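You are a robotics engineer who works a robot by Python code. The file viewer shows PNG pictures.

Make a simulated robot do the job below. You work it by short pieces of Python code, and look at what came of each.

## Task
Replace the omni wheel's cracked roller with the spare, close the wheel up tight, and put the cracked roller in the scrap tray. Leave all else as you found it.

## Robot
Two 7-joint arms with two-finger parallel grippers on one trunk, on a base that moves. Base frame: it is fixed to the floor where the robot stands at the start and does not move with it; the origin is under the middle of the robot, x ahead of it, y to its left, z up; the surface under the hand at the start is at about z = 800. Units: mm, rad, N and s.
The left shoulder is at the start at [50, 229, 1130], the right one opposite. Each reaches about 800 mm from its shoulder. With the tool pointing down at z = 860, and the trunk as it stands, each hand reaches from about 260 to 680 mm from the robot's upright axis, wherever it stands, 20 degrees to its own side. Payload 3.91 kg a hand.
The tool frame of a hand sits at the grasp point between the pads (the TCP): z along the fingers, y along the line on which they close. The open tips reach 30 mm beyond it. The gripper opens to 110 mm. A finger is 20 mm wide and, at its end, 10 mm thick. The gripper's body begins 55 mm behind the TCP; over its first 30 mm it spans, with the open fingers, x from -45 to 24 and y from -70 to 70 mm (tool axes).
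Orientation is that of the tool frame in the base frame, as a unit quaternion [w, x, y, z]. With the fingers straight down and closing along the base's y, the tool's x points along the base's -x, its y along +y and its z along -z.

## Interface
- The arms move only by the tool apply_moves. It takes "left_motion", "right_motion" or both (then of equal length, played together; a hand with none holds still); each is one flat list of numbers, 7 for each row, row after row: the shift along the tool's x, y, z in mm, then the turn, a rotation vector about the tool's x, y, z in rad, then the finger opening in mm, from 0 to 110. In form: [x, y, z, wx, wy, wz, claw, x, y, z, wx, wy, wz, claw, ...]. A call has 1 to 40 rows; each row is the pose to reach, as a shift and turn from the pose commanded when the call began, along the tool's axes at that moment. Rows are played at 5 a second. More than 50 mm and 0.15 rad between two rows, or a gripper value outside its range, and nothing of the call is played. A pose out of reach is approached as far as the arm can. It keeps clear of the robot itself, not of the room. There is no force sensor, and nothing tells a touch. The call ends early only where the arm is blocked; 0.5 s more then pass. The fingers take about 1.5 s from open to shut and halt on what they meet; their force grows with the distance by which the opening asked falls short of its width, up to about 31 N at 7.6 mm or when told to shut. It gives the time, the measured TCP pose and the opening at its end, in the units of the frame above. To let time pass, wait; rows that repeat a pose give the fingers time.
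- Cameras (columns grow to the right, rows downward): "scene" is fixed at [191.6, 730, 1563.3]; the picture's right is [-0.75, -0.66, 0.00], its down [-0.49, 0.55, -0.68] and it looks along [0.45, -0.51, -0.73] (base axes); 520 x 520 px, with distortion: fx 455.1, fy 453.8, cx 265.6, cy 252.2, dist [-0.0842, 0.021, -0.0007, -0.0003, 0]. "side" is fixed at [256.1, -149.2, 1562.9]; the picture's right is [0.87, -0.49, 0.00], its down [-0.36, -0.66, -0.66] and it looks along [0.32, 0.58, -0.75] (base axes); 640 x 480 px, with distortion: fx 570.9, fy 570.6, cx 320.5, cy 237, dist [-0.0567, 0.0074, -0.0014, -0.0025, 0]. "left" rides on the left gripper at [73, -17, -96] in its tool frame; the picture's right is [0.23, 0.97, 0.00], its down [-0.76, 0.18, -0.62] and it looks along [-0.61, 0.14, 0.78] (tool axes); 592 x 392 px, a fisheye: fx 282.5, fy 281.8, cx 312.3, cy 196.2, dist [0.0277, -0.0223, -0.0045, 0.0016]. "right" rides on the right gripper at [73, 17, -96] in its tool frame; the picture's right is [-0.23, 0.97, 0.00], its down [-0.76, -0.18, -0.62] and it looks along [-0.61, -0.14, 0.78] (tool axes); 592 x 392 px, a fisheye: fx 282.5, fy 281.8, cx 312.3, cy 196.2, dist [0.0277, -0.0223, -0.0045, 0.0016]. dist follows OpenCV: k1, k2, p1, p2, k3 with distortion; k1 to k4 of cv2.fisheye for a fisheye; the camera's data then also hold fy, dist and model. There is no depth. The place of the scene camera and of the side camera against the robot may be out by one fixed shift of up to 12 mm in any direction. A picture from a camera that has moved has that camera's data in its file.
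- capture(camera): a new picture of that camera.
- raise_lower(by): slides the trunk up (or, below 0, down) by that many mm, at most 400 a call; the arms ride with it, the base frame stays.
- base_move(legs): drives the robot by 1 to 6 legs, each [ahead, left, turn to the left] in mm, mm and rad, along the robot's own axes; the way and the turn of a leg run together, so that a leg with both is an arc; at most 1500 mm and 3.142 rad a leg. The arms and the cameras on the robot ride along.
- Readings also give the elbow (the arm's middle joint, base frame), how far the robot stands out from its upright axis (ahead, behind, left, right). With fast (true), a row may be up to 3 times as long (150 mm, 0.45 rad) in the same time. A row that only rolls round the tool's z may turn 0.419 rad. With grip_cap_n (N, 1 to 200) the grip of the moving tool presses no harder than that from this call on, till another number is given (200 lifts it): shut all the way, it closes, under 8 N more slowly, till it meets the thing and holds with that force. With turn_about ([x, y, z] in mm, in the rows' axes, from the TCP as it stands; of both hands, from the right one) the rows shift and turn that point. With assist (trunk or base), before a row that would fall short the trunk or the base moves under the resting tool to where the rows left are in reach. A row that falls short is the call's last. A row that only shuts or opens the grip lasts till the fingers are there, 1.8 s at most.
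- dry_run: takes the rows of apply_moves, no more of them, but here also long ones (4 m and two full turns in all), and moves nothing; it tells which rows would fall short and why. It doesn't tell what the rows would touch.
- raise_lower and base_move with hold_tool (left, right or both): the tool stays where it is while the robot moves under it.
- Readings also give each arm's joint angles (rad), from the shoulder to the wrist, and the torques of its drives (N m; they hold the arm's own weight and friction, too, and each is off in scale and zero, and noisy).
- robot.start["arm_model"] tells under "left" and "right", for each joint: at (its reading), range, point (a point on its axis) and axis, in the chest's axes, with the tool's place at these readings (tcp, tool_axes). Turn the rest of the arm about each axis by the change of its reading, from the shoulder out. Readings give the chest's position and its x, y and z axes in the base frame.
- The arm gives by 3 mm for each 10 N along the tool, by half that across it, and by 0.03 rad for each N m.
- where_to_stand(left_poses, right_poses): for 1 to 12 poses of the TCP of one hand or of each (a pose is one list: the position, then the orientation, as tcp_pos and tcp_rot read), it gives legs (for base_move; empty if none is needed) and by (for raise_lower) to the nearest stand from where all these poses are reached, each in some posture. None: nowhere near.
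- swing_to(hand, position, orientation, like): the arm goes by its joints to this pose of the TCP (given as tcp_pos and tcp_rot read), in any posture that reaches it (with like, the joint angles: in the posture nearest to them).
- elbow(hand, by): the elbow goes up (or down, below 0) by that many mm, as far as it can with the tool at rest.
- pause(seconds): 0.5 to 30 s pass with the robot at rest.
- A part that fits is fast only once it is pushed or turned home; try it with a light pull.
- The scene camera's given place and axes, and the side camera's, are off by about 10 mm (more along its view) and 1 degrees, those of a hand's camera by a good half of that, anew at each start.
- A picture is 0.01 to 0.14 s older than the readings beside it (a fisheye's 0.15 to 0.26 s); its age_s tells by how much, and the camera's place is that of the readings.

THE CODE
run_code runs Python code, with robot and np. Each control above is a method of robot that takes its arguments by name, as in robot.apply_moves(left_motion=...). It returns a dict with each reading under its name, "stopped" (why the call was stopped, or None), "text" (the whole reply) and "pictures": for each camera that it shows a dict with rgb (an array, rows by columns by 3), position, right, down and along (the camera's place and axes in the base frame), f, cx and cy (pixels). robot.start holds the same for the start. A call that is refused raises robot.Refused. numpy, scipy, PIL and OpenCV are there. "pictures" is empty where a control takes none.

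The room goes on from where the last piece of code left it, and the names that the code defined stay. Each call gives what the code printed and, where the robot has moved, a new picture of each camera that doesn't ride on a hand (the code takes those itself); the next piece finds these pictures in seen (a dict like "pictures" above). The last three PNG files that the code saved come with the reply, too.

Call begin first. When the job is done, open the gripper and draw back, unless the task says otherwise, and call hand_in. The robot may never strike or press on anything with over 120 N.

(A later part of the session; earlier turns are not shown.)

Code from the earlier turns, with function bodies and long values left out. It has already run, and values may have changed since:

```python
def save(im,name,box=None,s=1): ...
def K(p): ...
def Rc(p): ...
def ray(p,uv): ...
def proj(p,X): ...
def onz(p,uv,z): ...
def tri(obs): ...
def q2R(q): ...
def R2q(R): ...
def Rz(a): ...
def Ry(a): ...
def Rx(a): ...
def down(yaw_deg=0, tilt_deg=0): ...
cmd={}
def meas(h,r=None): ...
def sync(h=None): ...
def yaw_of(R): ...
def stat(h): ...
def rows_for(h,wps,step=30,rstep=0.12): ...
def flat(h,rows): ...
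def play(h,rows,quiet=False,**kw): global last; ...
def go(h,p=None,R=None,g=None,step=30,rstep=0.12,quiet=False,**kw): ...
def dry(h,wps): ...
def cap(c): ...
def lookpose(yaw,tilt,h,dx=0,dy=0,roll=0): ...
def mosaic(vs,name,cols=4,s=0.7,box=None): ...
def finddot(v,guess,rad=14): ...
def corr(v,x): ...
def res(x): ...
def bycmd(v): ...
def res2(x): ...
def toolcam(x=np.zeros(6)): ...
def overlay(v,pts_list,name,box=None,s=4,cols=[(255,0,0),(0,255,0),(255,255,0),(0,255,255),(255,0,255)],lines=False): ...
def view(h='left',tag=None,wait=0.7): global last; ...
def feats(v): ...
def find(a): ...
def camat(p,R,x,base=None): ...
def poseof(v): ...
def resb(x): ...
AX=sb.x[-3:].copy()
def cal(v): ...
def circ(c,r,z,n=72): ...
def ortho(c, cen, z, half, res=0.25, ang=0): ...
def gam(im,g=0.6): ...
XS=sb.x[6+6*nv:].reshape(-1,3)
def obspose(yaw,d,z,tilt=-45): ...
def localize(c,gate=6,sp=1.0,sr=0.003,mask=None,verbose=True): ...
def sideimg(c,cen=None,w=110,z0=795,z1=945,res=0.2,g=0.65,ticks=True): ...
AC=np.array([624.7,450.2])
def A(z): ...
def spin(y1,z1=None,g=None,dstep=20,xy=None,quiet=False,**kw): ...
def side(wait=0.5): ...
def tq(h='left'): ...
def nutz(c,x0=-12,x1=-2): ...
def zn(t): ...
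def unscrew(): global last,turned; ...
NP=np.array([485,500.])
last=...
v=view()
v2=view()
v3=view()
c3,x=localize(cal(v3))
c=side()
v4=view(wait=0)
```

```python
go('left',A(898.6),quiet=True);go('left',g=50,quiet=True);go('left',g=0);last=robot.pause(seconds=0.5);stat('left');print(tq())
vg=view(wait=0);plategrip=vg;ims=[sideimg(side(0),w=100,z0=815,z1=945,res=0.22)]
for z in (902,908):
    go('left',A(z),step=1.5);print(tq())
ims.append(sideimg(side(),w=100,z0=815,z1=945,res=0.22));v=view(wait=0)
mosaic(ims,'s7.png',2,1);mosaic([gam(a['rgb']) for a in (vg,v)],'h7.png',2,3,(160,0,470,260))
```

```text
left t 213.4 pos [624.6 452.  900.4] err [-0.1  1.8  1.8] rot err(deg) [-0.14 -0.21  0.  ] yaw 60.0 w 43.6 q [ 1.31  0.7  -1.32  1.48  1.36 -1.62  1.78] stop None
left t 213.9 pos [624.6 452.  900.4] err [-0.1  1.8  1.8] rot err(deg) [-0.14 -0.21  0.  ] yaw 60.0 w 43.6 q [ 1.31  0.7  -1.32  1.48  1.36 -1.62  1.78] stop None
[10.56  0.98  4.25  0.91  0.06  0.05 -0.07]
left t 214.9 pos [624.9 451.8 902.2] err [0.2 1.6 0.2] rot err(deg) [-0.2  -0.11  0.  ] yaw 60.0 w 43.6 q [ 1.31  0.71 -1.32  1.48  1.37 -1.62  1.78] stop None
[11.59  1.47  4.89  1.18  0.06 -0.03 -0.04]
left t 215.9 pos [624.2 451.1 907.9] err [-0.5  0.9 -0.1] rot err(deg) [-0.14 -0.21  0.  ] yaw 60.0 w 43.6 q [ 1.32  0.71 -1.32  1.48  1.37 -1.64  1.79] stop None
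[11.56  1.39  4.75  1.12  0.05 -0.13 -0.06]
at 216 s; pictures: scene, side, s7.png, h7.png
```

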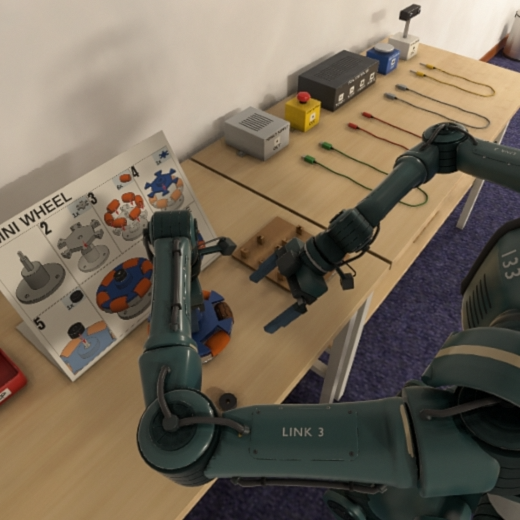

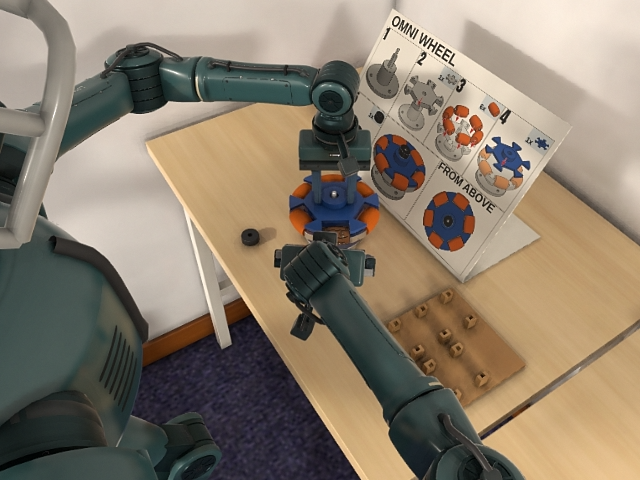

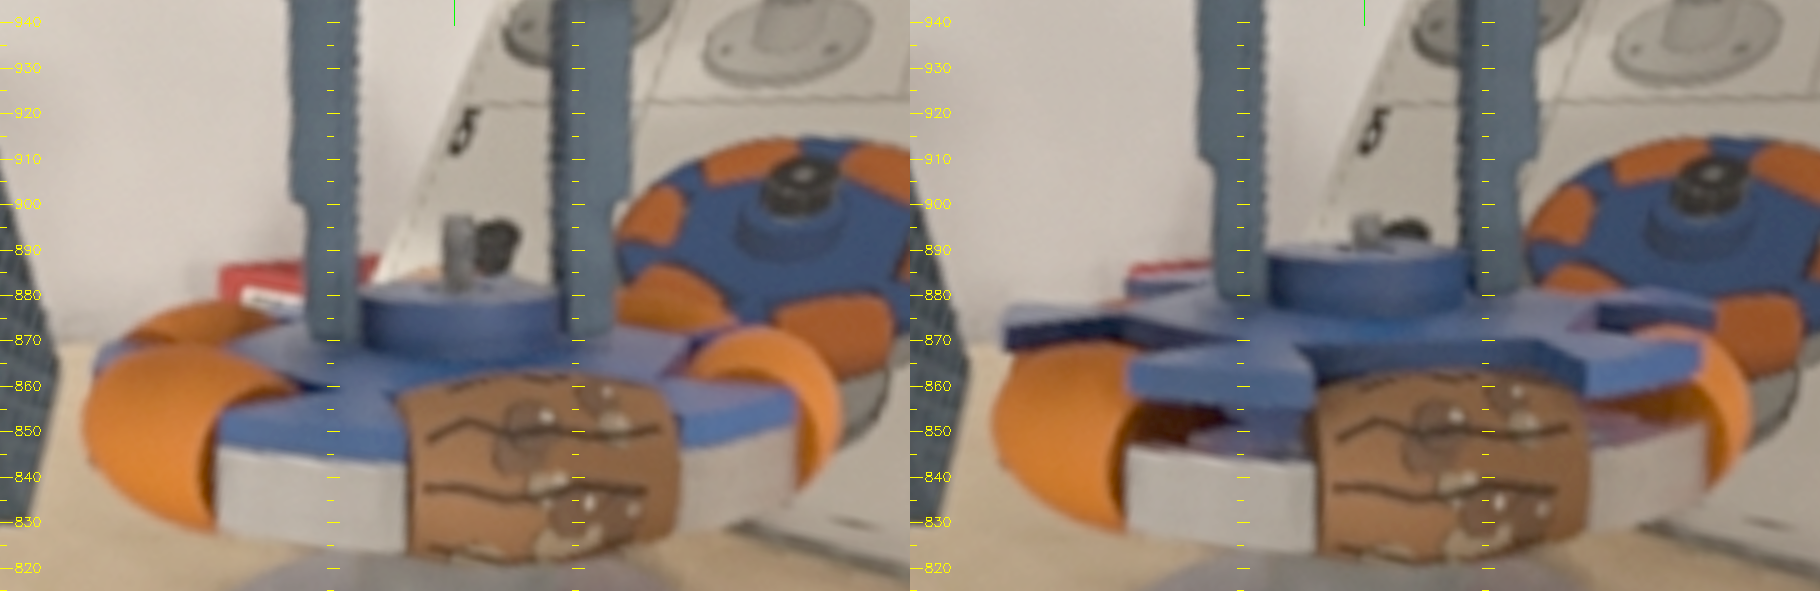

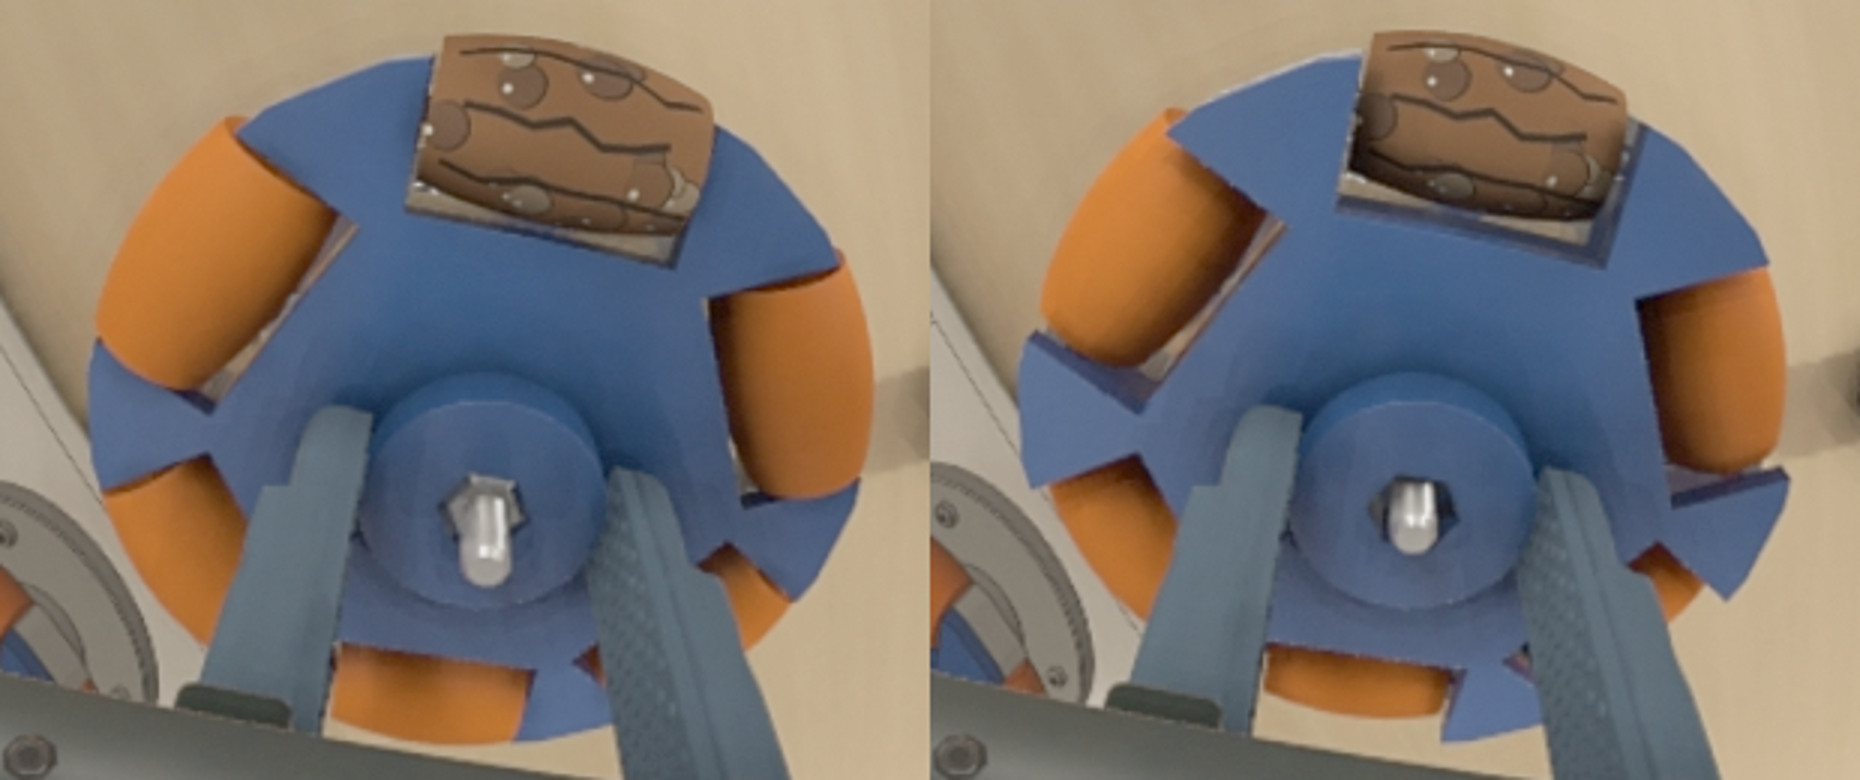

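```python
go('left',A(925),step=2.5);print(tq())
go('left',A(945),step=4);print(tq())
go('left',A(955),step=5)
c=side();v=view(wait=0);plateref=v
save(sideimg(c,w=100,z0=815,z1=955,res=0.14),'s8.png');save(gam(v['rgb']),'h8.png',(160,0,470,260),4)
```

```text
left t 218.1 pos [624.3 451.7 925.6] err [-0.4  1.5  0.6] rot err(deg) [-0.24 -0.27  0.  ] yaw 60.0 w 43.6 q [ 1.34  0.71 -1.3   1.49  1.39 -1.67  1.79] stop None
[11.42  1.24  4.77  0.71  0.07  0.01 -0.1 ]
left t 219.6 pos [624.5 451.  944.6] err [-0.2  0.8 -0.4] rot err(deg) [-0.14 -0.21  0.  ] yaw 60.0 w 43.6 q [ 1.37  0.71 -1.28  1.49  1.41 -1.71  1.8 ] stop None
[11.62  0.25  4.83  0.67  0.05 -0.02 -0.08]
left t 220.3 pos [623.4 452.5 955.7] err [-1.3  2.3  0.7] rot err(deg) [-0.14 -0.21 -0.1 ] yaw 59.9 w 43.6 q [ 1.39  0.71 -1.27  1.49  1.42 -1.73  1.8 ] stop None
at 221 s; pictures: scene, side, s8.png, h8.png
```

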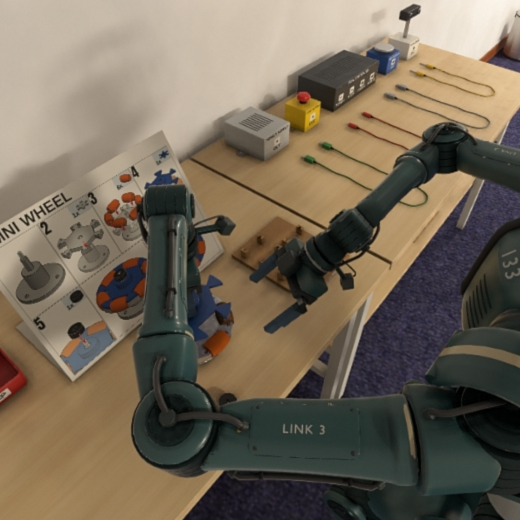

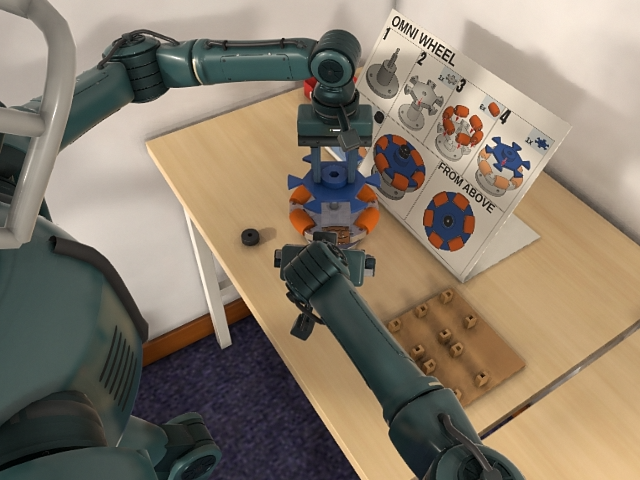

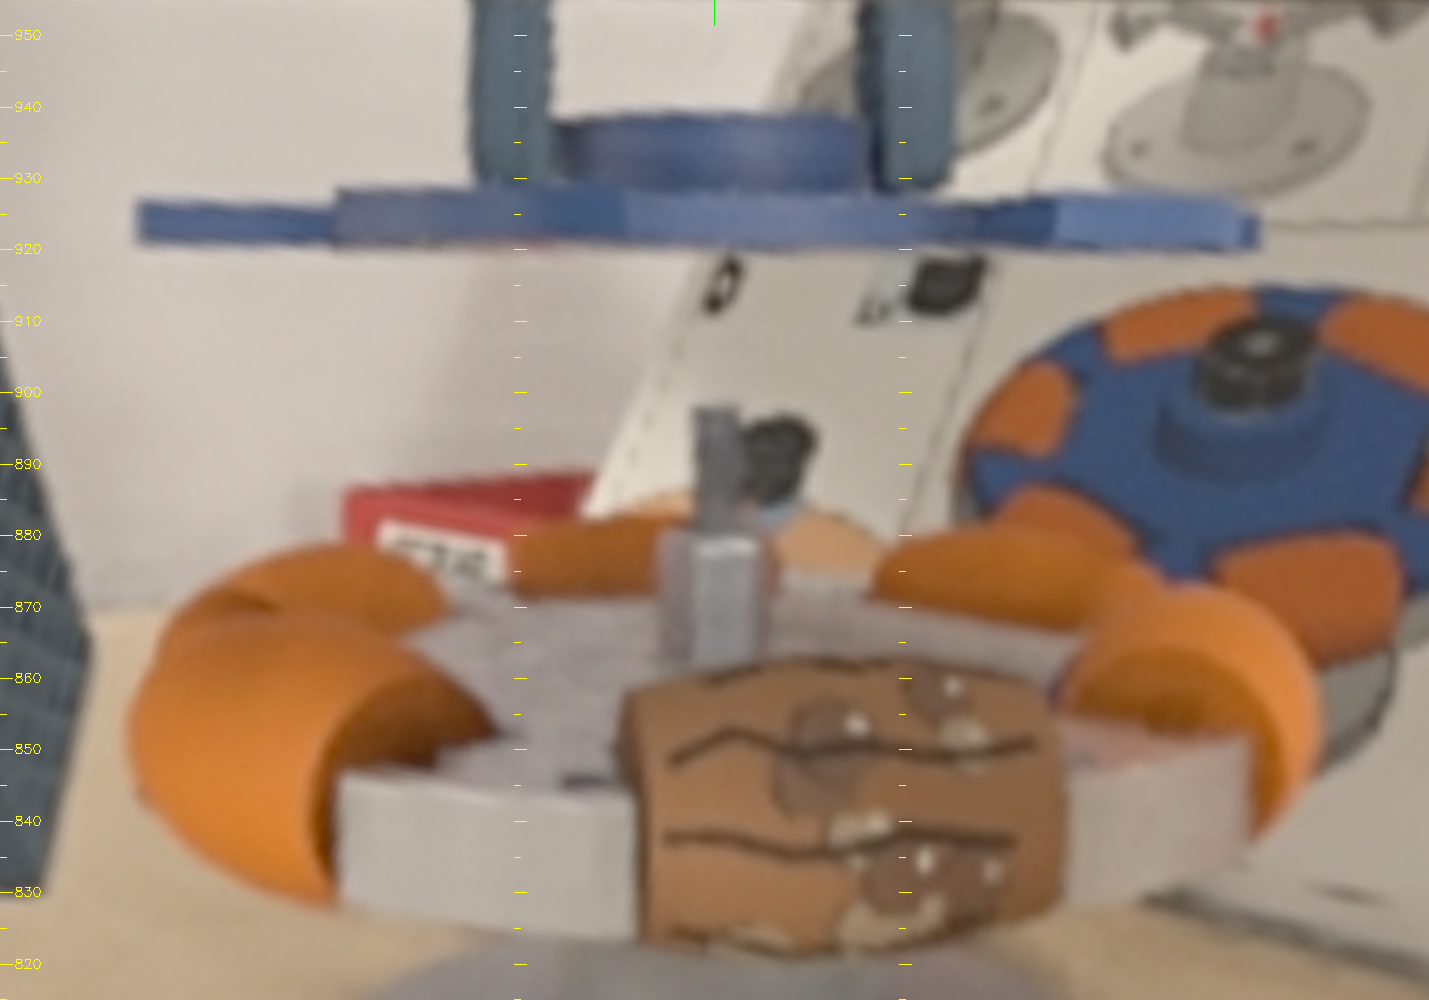

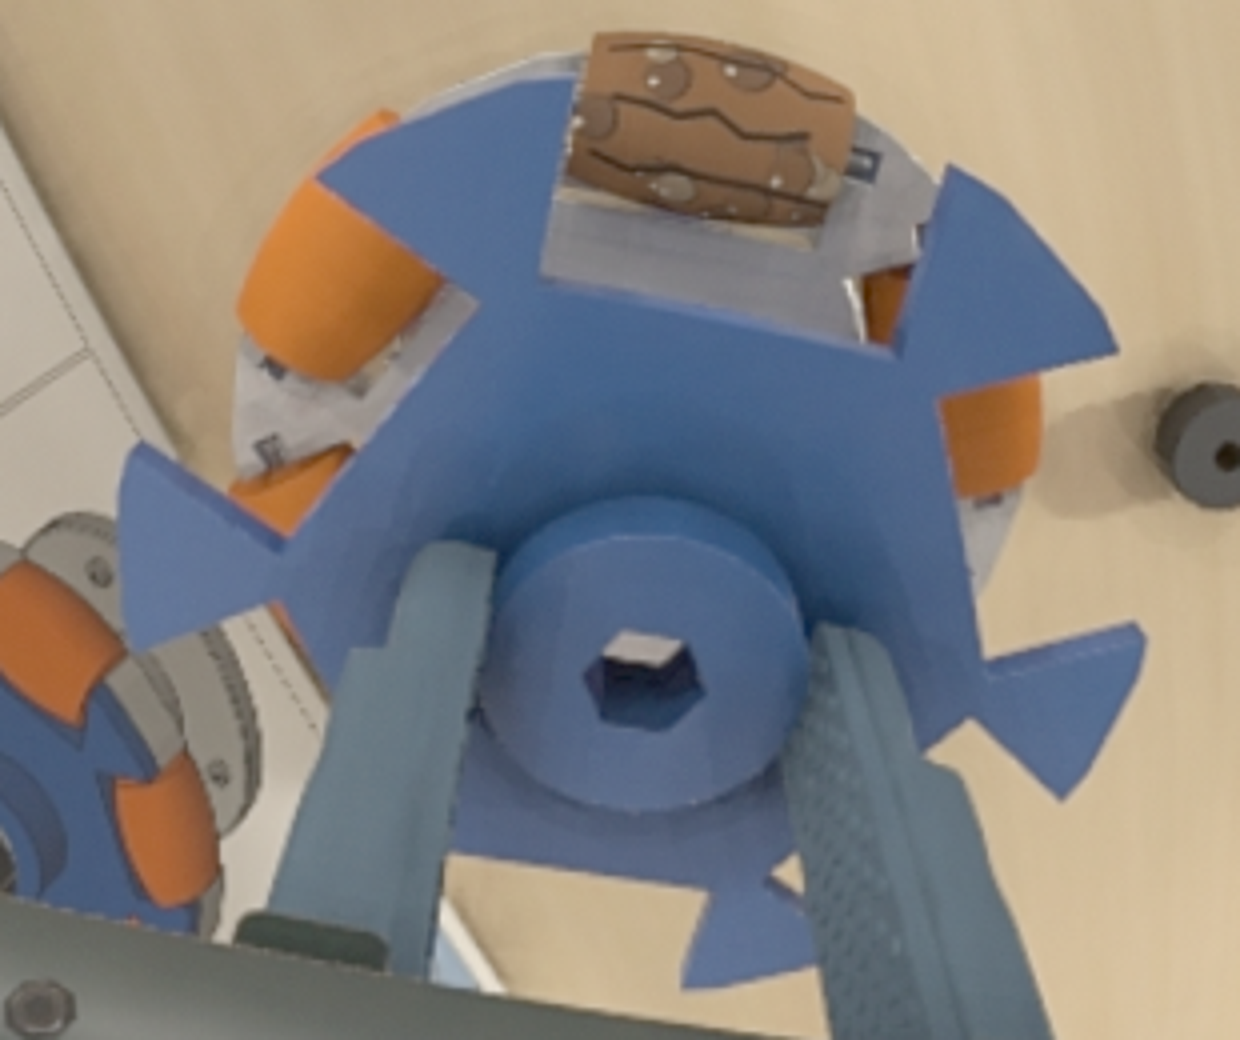

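```python
PP=np.array([570,640.])
go('left',[600,540,955],step=20);print(last['left_elbow'],last['stands out'])
go('left',[PP[0],PP[1],955],step=20);print(last['left_elbow'],last['stands out'])
go('left',[PP[0],PP[1],900],step=15);print(last['left_elbow'],last['stands out'])
v=view();save(gam(v['rgb']),'h9.png',s=2.2)
```

```text
left t 222.3 pos [600.3 540.  956.1] err [0.3 0.  1.1] rot err(deg) [-0.14 -0.21 -0.1 ] yaw 59.9 w 43.6 q [ 1.34  0.94 -1.24  1.57  1.44 -1.72  1.64] stop None
[344.6, 691.0, 1104.6] [562.0, 295.0, 537.0, 358.0]
left t 224.0 pos [569.9 642.3 956.3] err [-0.1  2.3  1.3] rot err(deg) [-0.14 -0.21 -0.1 ] yaw 59.9 w 43.6 q [ 1.29  1.17 -1.19  1.56  1.46 -1.69  1.41] stop None
[282.9, 729.0, 1112.5] [532.0, 295.0, 569.0, 358.0]
left t 225.4 pos [570.6 641.8 901.7] err [0.6 1.8 1.7] rot err(deg) [-0.04 -0.16 -0.1 ] yaw 59.9 w 43.6 q [ 1.24  1.17 -1.29  1.55  1.45 -1.54  1.41] stop None
[280.0, 730.9, 1097.8] [532.0, 295.0, 568.0, 358.0]
at 226 s; pictures: scene, side, h9.png
```

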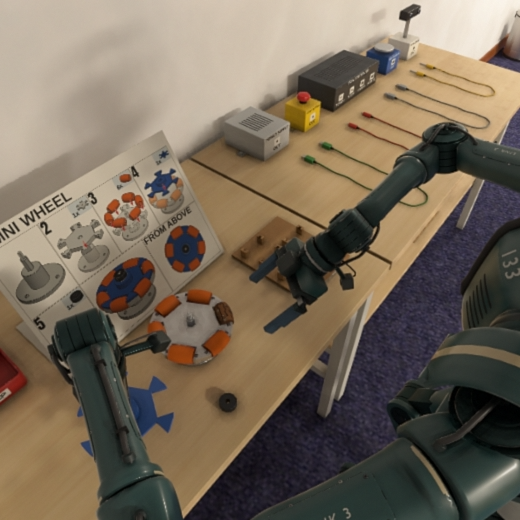

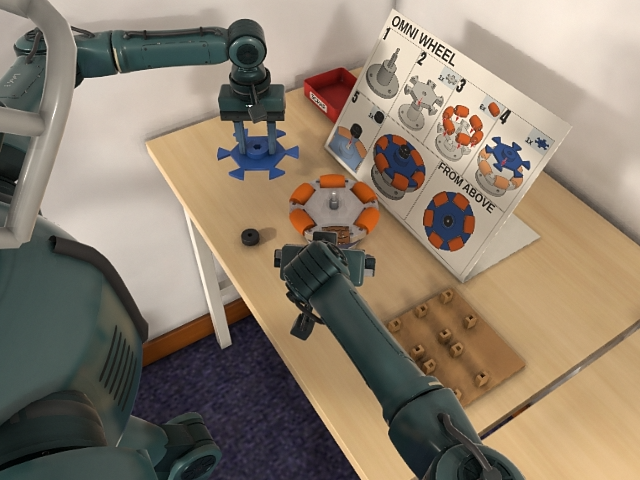

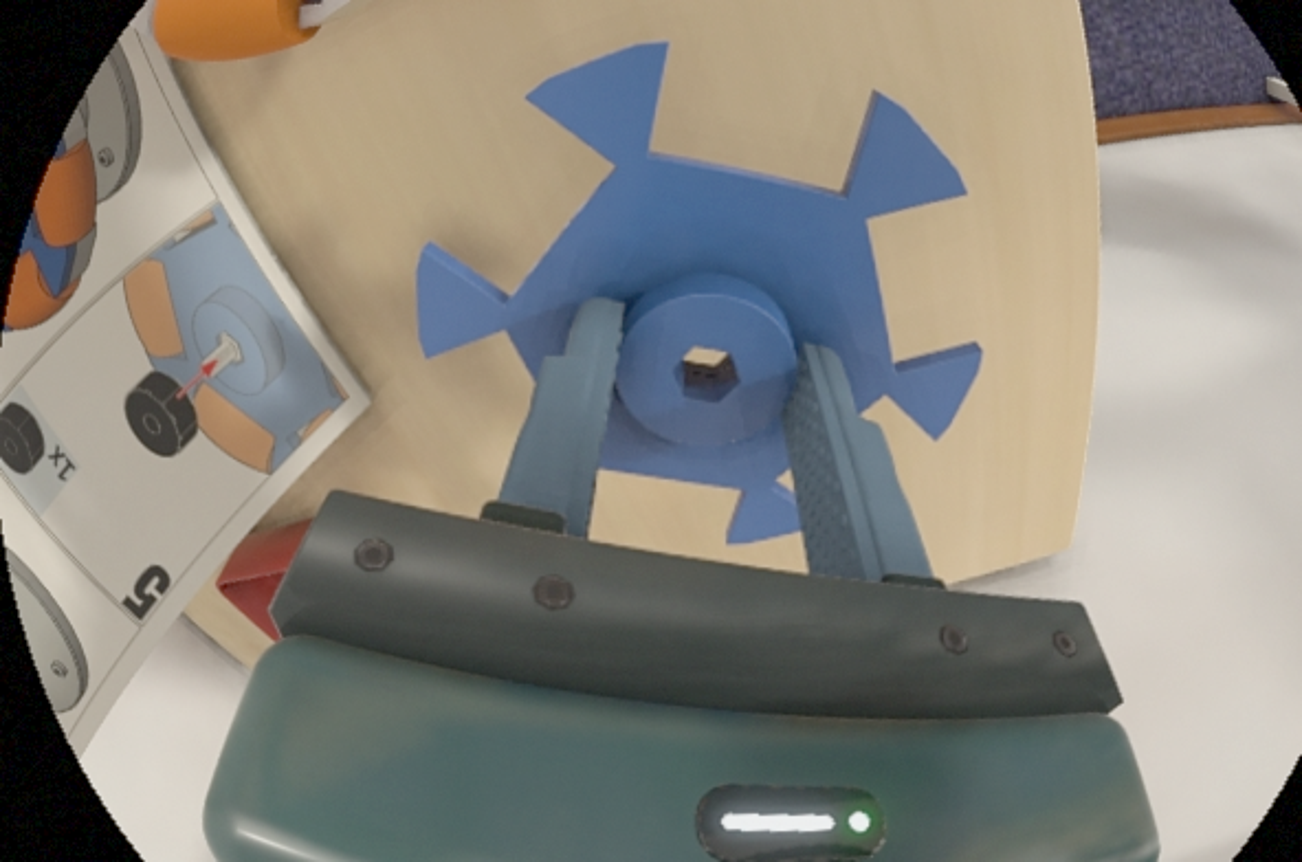

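```python
go('left',[PP[0],PP[1],846],step=12);print(tq())
for z in (841,839,837.5,836.3):
    go('left',[PP[0],PP[1],z],quiet=True);last=robot.pause(seconds=0.5);print(z,meas('left')[0],tq())
    if meas('left')[0][2]-z>2.8: break
v=view(wait=0);platedown=v
```

```text
left t 227.4 pos [569.2 640.9 846.5] err [-0.8  0.9  0.5] rot err(deg) [-0.14 -0.21 -0.1 ] yaw 59.9 w 43.6 q [ 1.14  1.14 -1.31  1.5   1.41 -1.42  1.4 ] stop None
[ 8.4   3.43  4.75  0.48 -0.07  0.2  -0.06]
841 [570.1 640.2 842. ] [ 8.93  4.42  4.71  0.83  0.04  0.06 -0.06]
839 [569.7 641.2 840.1] [ 8.94  3.85  4.74  0.75  0.02  0.03 -0.06]
837.5 [570.7 640.9 837.9] [ 8.95  4.04  4.76  0.82  0.02  0.03 -0.06]
836.3 [568.9 641.1 837.3] [ 8.52  3.52  4.38  0.56  0.05  0.21 -0.09]
at 232 s; pictures: scene, side
```

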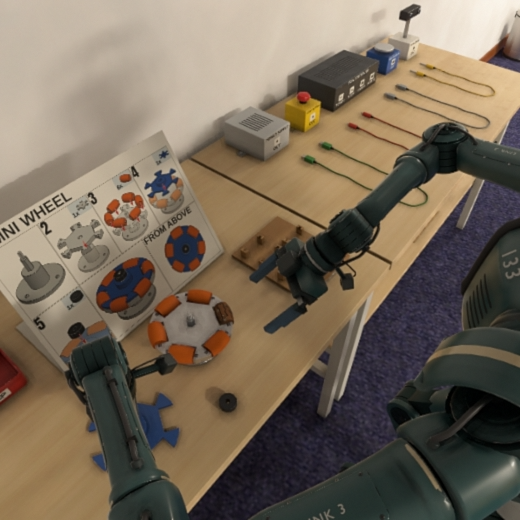

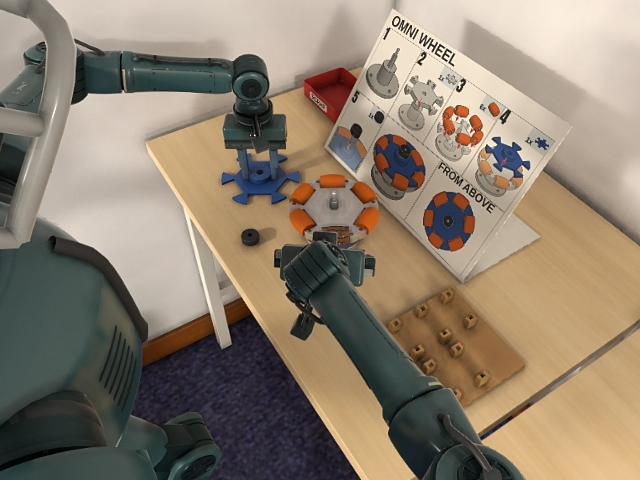

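```python
go('left',g=70);v=view();platerel=v
go('left',[PP[0],PP[1],960],step=20)
OBS=(cmd['right'][0].copy(),cmd['right'][1].copy())
go('right',OBS[0]+[-70,-130,90]);go('right',[440,-40,1060],down(0))
go('left',A(955),g=90)
V=[]
th=np.radians(-118);RC=AX[:2]+65*np.array([np.cos(th),np.sin(th)])
for (xy,z,y) in [(AC,955,60),(RC+[20,35],930,62),(RC+[-25,15],930,-28),(RC+[10,0],925,10)]:
    spin(y,z1=z,xy=xy,quiet=True);v=view();c,x=localize(cal(v));V.append(c)
mosaic([gam(a['rgb'],0.8) for a in V],'h10.png',2,1.6)
mosaic([gam(ortho(a,RC,862,45,0.1,62),0.8) for a in V],'o10.png',2,1)
```

```text
left t 232.5 pos [569.3 639.3 838.6] err [-0.7 -0.7  2.3] rot err(deg) [-0.24 -0.27 -0.16] yaw 59.8 w 69.8 q [ 1.13  1.13 -1.31  1.49  1.4  -1.4   1.4 ] stop None
left t 235.0 pos [569.7 639.9 962.9] err [-0.3 -0.1  2.9] rot err(deg) [-0.24 -0.27  0.  ] yaw 60.0 w 69.8 q [ 1.32  1.17 -1.21  1.57  1.47 -1.7   1.42] stop None
right t 236.7 pos [470.8 199.5 988.9] err [ 1.94  1.53 -1.1 ] rot err(deg) [-0.11  0.02 -0.01] yaw 55.0 w 110.1 q [ 1.49  0.79 -1.56  2.39 -2.18  0.98 -2.34] stop None
right t 239.4 pos [ 439.1  -41.3 1061.9] err [-0.9 -1.3  1.9] rot err(deg) [-0.11  0.   -0.11] yaw -0.1 w 110.1 q [ 1.83  1.18 -1.45  2.2  -1.27  1.8  -2.08] stop None
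left t 241.1 pos [623.5 451.2 957.2] err [-1.2  1.   2.2] rot err(deg) [ 0.06 -0.1   0.  ] yaw 60.0 w 89.8 q [ 1.38  0.7  -1.28  1.49  1.41 -1.73  1.8 ] stop None
localize n 156 inl 137 med 0.21 [-1.06  0.28 -0.17] [ 0.11 -0.03 -0.01]
localize n 124 inl 111 med 0.24 [ 0.82  0.39 -0.72] [0.04 0.07 0.02]
localize n 47 inl 41 med 0.47 [-0.39  0.03 -0.18] [ 0.02 -0.04 -0.09]
localize n 28 inl 15 med 0.90 [-0.28  0.07  0.12] [ 0.07 -0.07 -0.01]
at 249 s; pictures: scene, side, h10.png, o10.png
```

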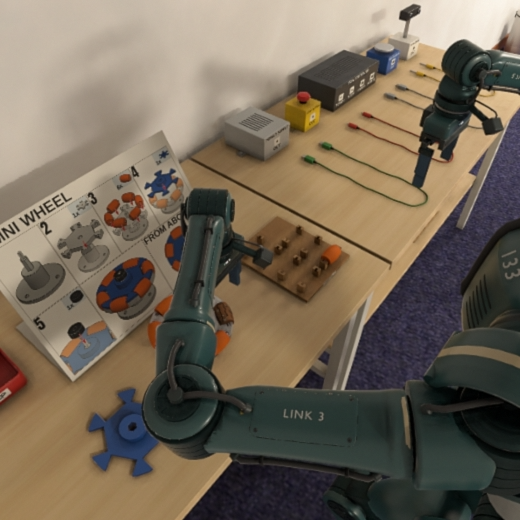

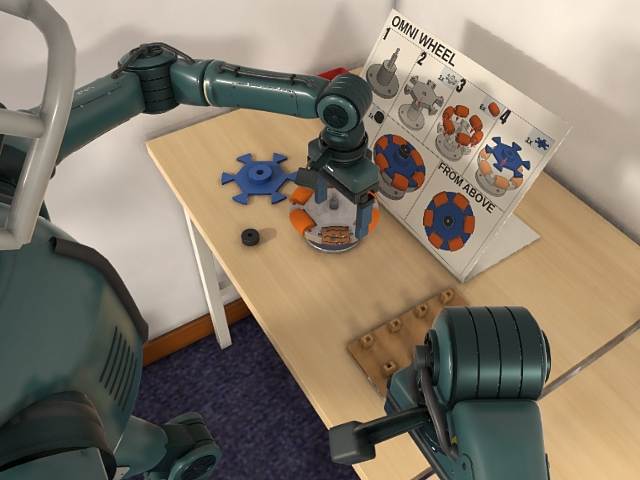

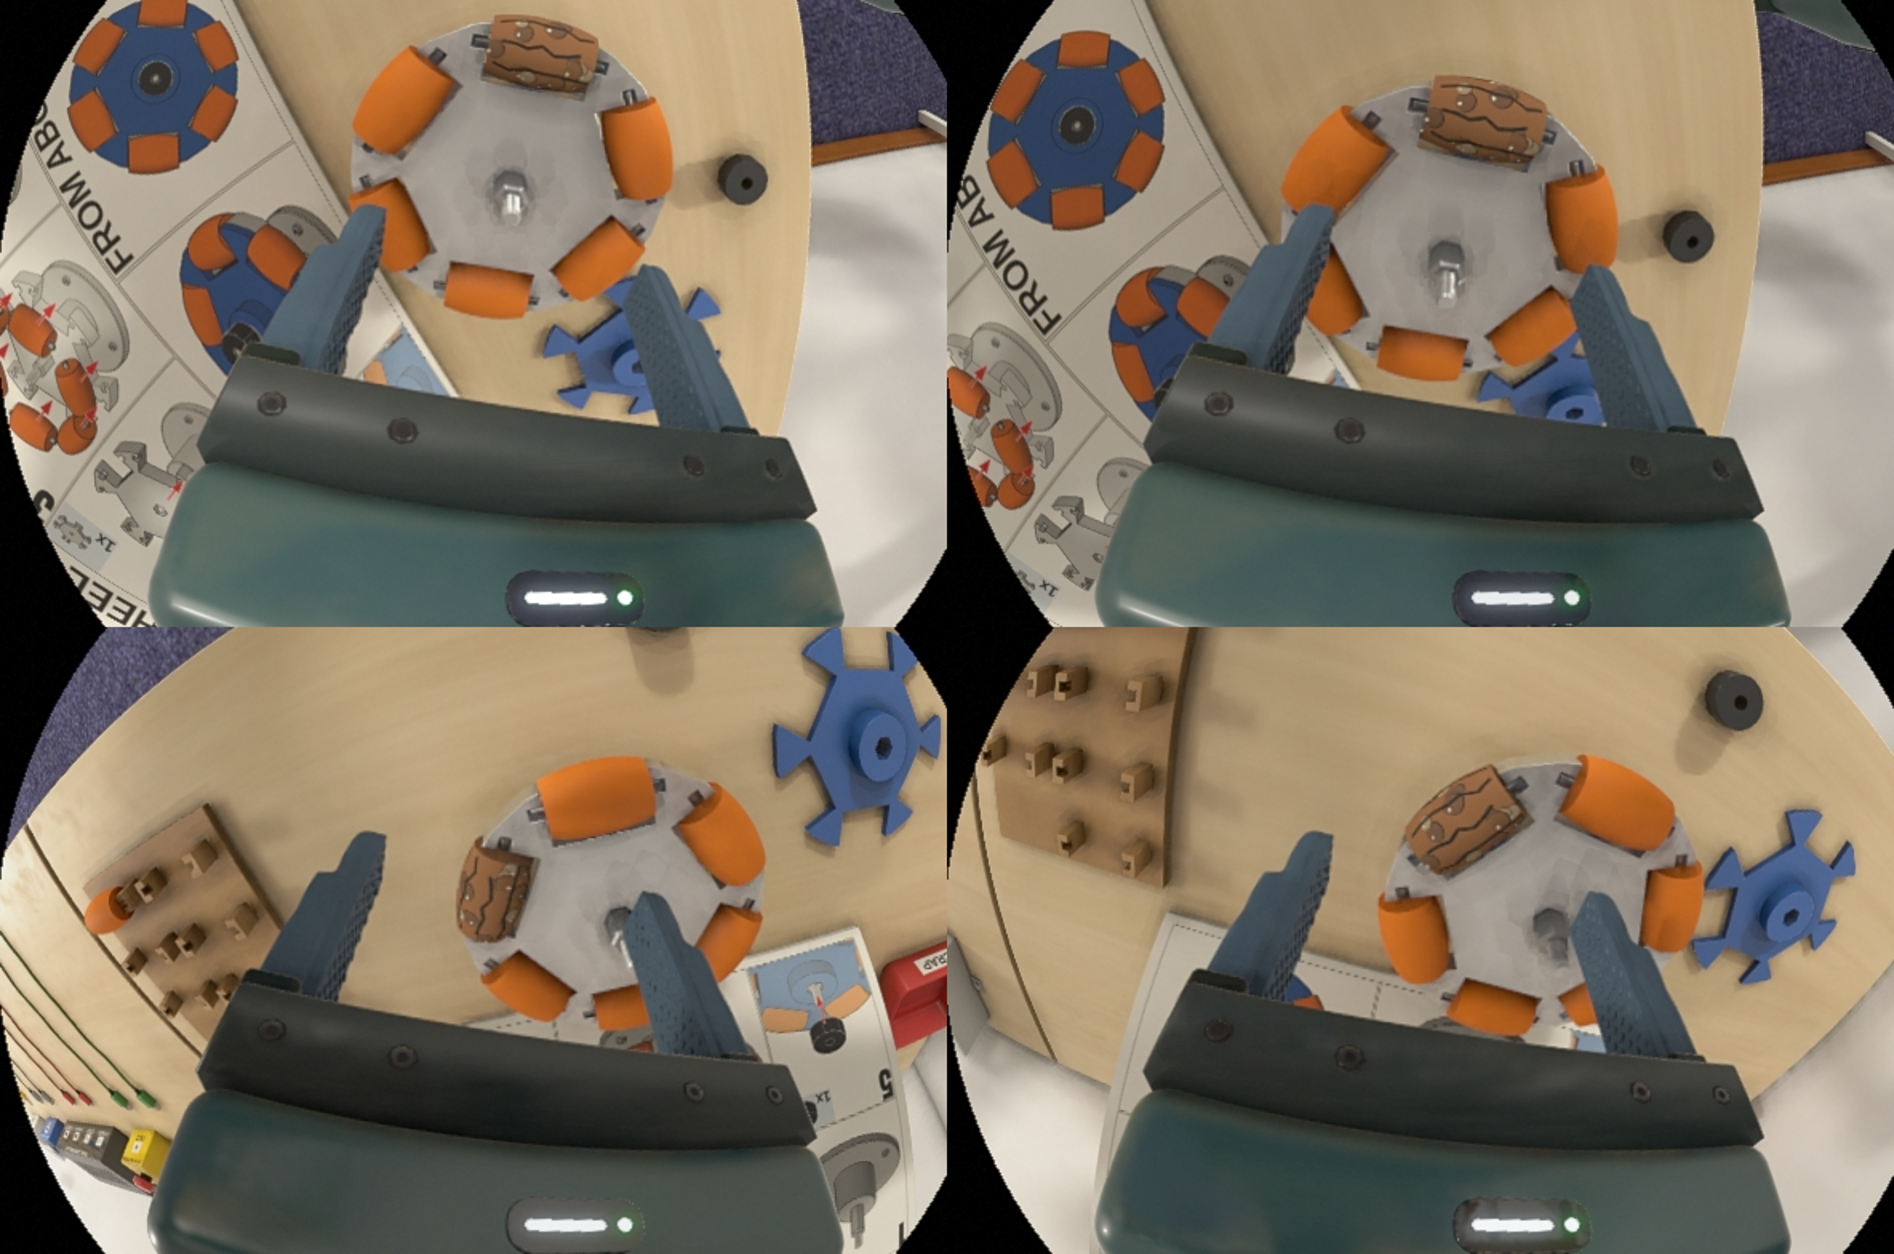

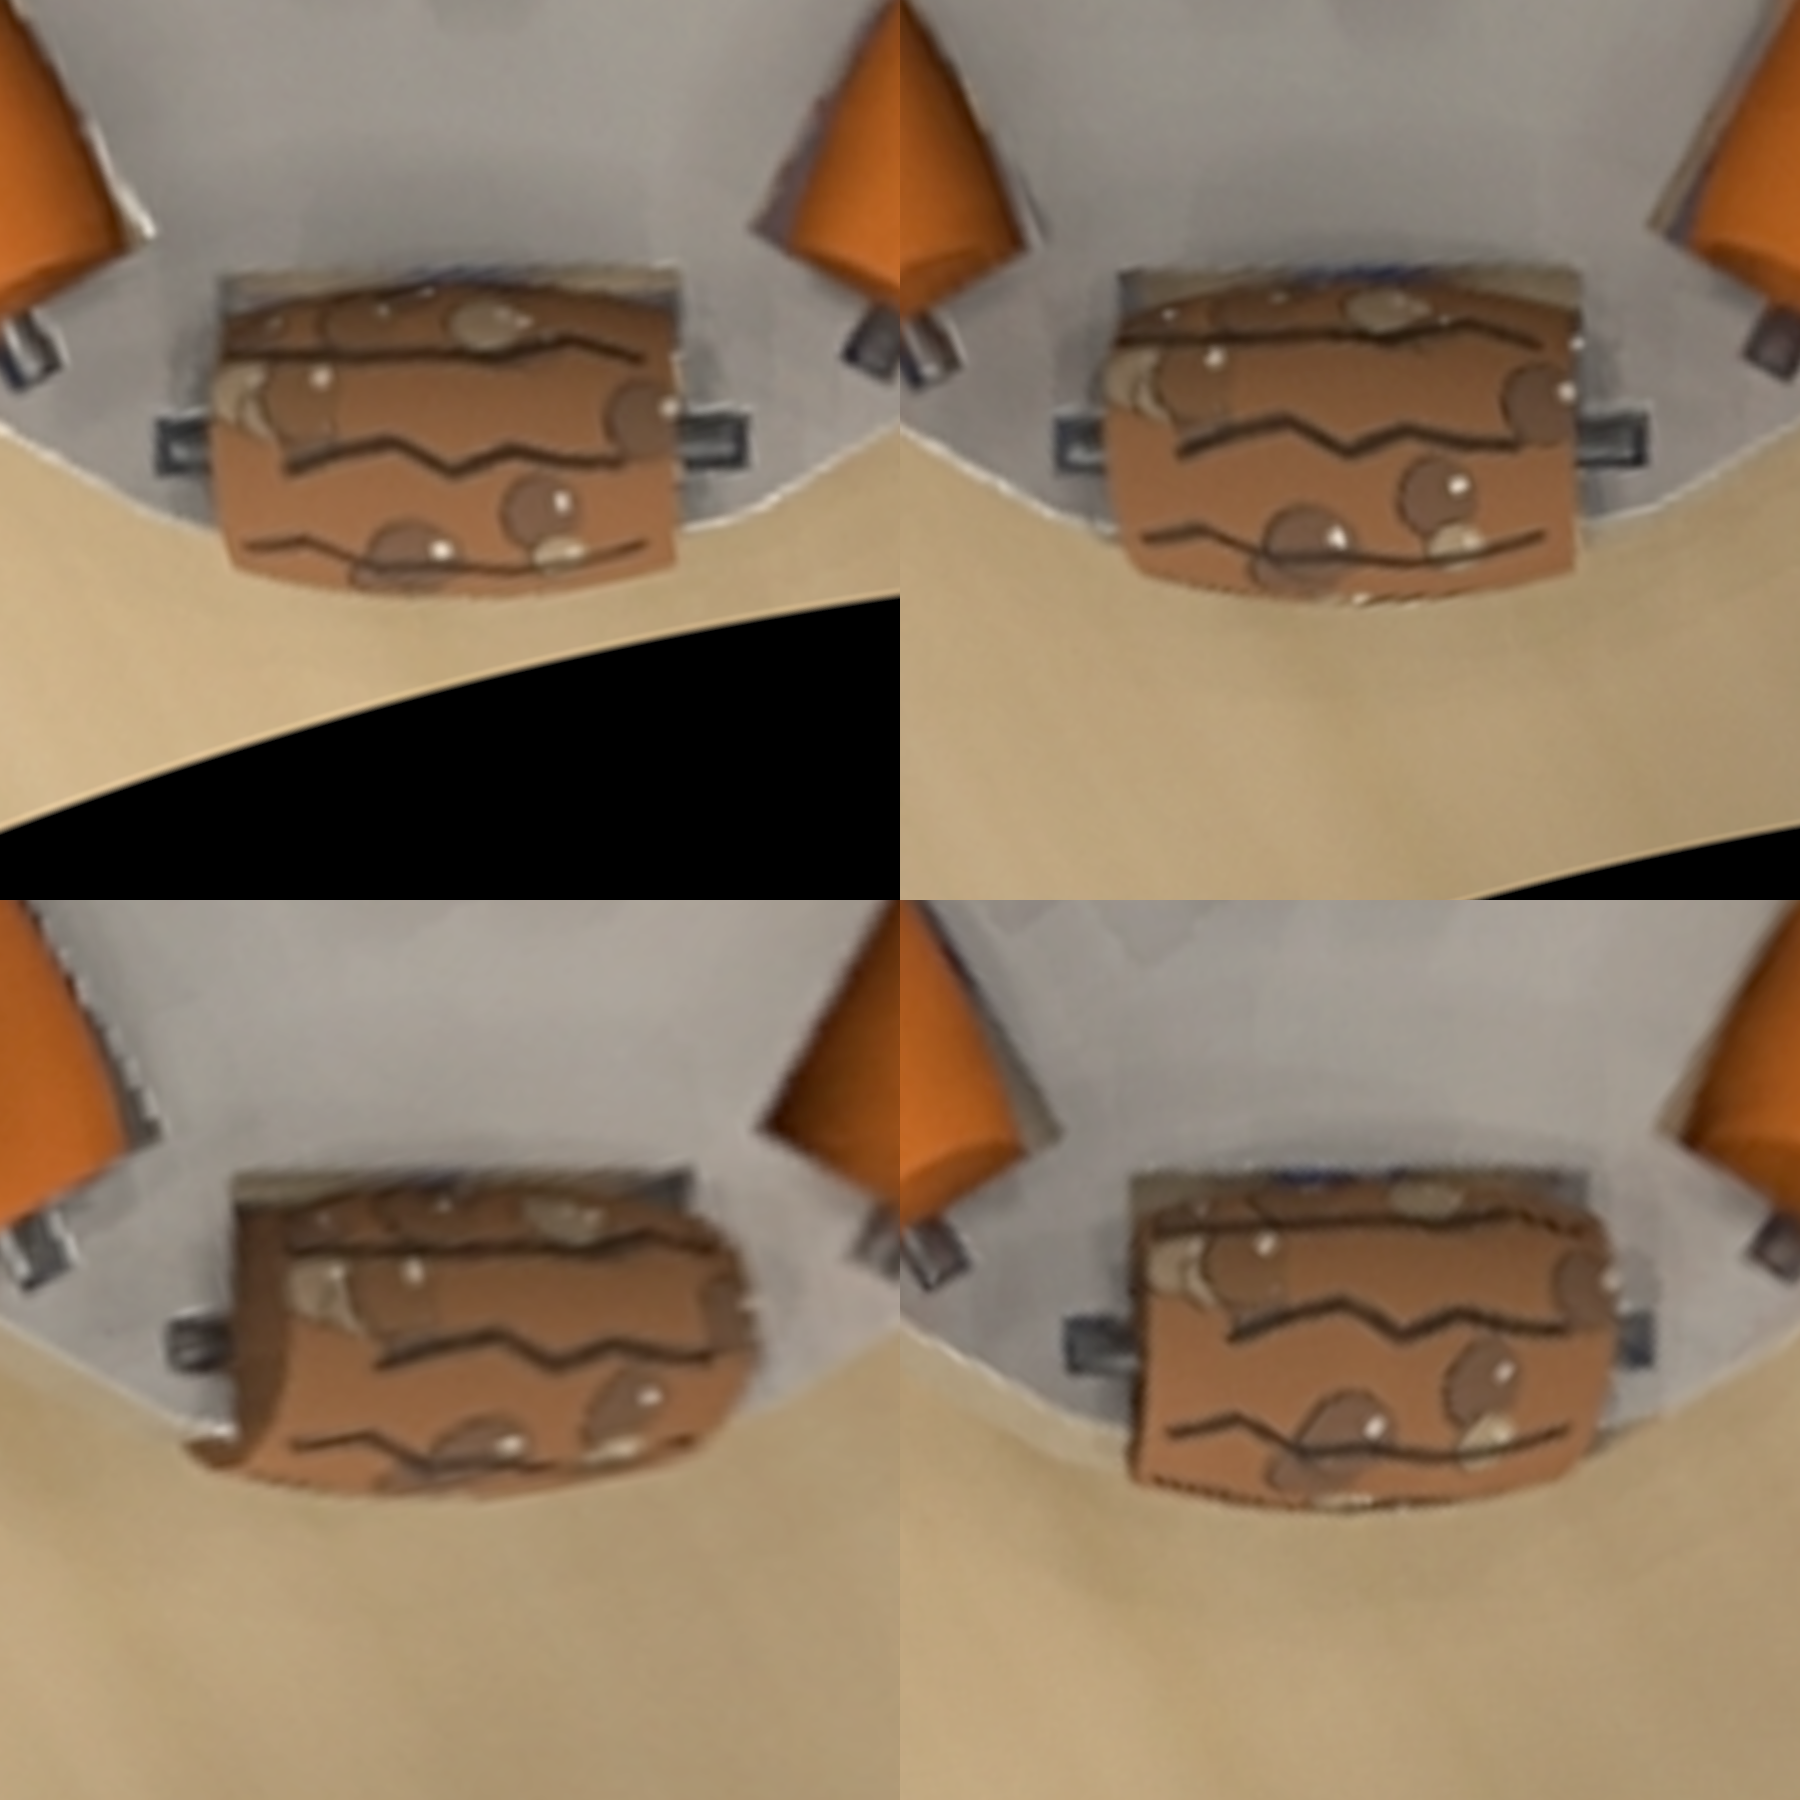

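```python
go('right',[400,-200,1060],down(0))
spin(0,z1=960,xy=[600,330],quiet=True)
VR=[]
for (xy,z,y) in [([590,215],930,0),([600,140],930,0),([585,105],905,0),([560,100],900,0),([570,140],910,50)]:
    spin(y,z1=z,xy=xy,quiet=False);v=view();VR.append(cal(v))
mosaic([gam(a['rgb'],0.8) for a in VR[:4]],'h11.png',2,1.6)
mosaic([gam(ortho(a,[590,165],835,110,0.25,0),0.8) for a in (VR[0],VR[1],VR[2],VR[4])],'o11.png',2,1)
```

```text
right t 250.6 pos [ 400.1 -200.5 1061.1] err [ 0.1 -0.5  1.1] rot err(deg) [-0.11 -0.   -0.  ] yaw -0.0 w 110.1 q [ 1.8   1.65 -1.4   2.11 -1.37  1.92 -2.65] stop None
left t 252.9 pos [588.4 215.6 930.3] err [-1.6  0.6  0.3] rot err(deg) [ 0.11 -0.11  0.34] yaw 0.3 w 89.8 q [ 1.4   0.16 -1.39  1.35  1.37 -1.68  1.17] stop None
left t 254.6 pos [597.9 140.1 932.4] err [-2.1  0.1  2.4] rot err(deg) [0.11 0.   0.23] yaw 0.2 w 89.8 q [ 1.43 -0.1  -1.41  1.05  1.36 -1.66  1.13] stop None
left t 256.1 pos [584.3 106.8 906.5] err [-0.7  1.8  1.5] rot err(deg) [ 0.11 -0.11  0.23] yaw 0.2 w 89.8 q [ 1.39 -0.2  -1.44  0.97  1.32 -1.61  1.15] stop None
left t 257.5 pos [559.2 102.  899.8] err [-0.8  2.  -0.2] rot err(deg) [ 0.11 -0.11  0.34] yaw 0.3 w 89.8 q [ 1.36 -0.18 -1.44  1.09  1.31 -1.62  1.25] stop None
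left t 259.8 pos [569.7 141.8 910.7] err [-0.3  1.8  0.7] rot err(deg) [ 0.1  -0.21  0.16] yaw 50.2 w 89.8 q [ 1.35 -0.05 -1.38  1.22  1.29 -1.67  2.1 ] stop None
at 260 s; pictures: scene, side, h11.png, o11.png
```

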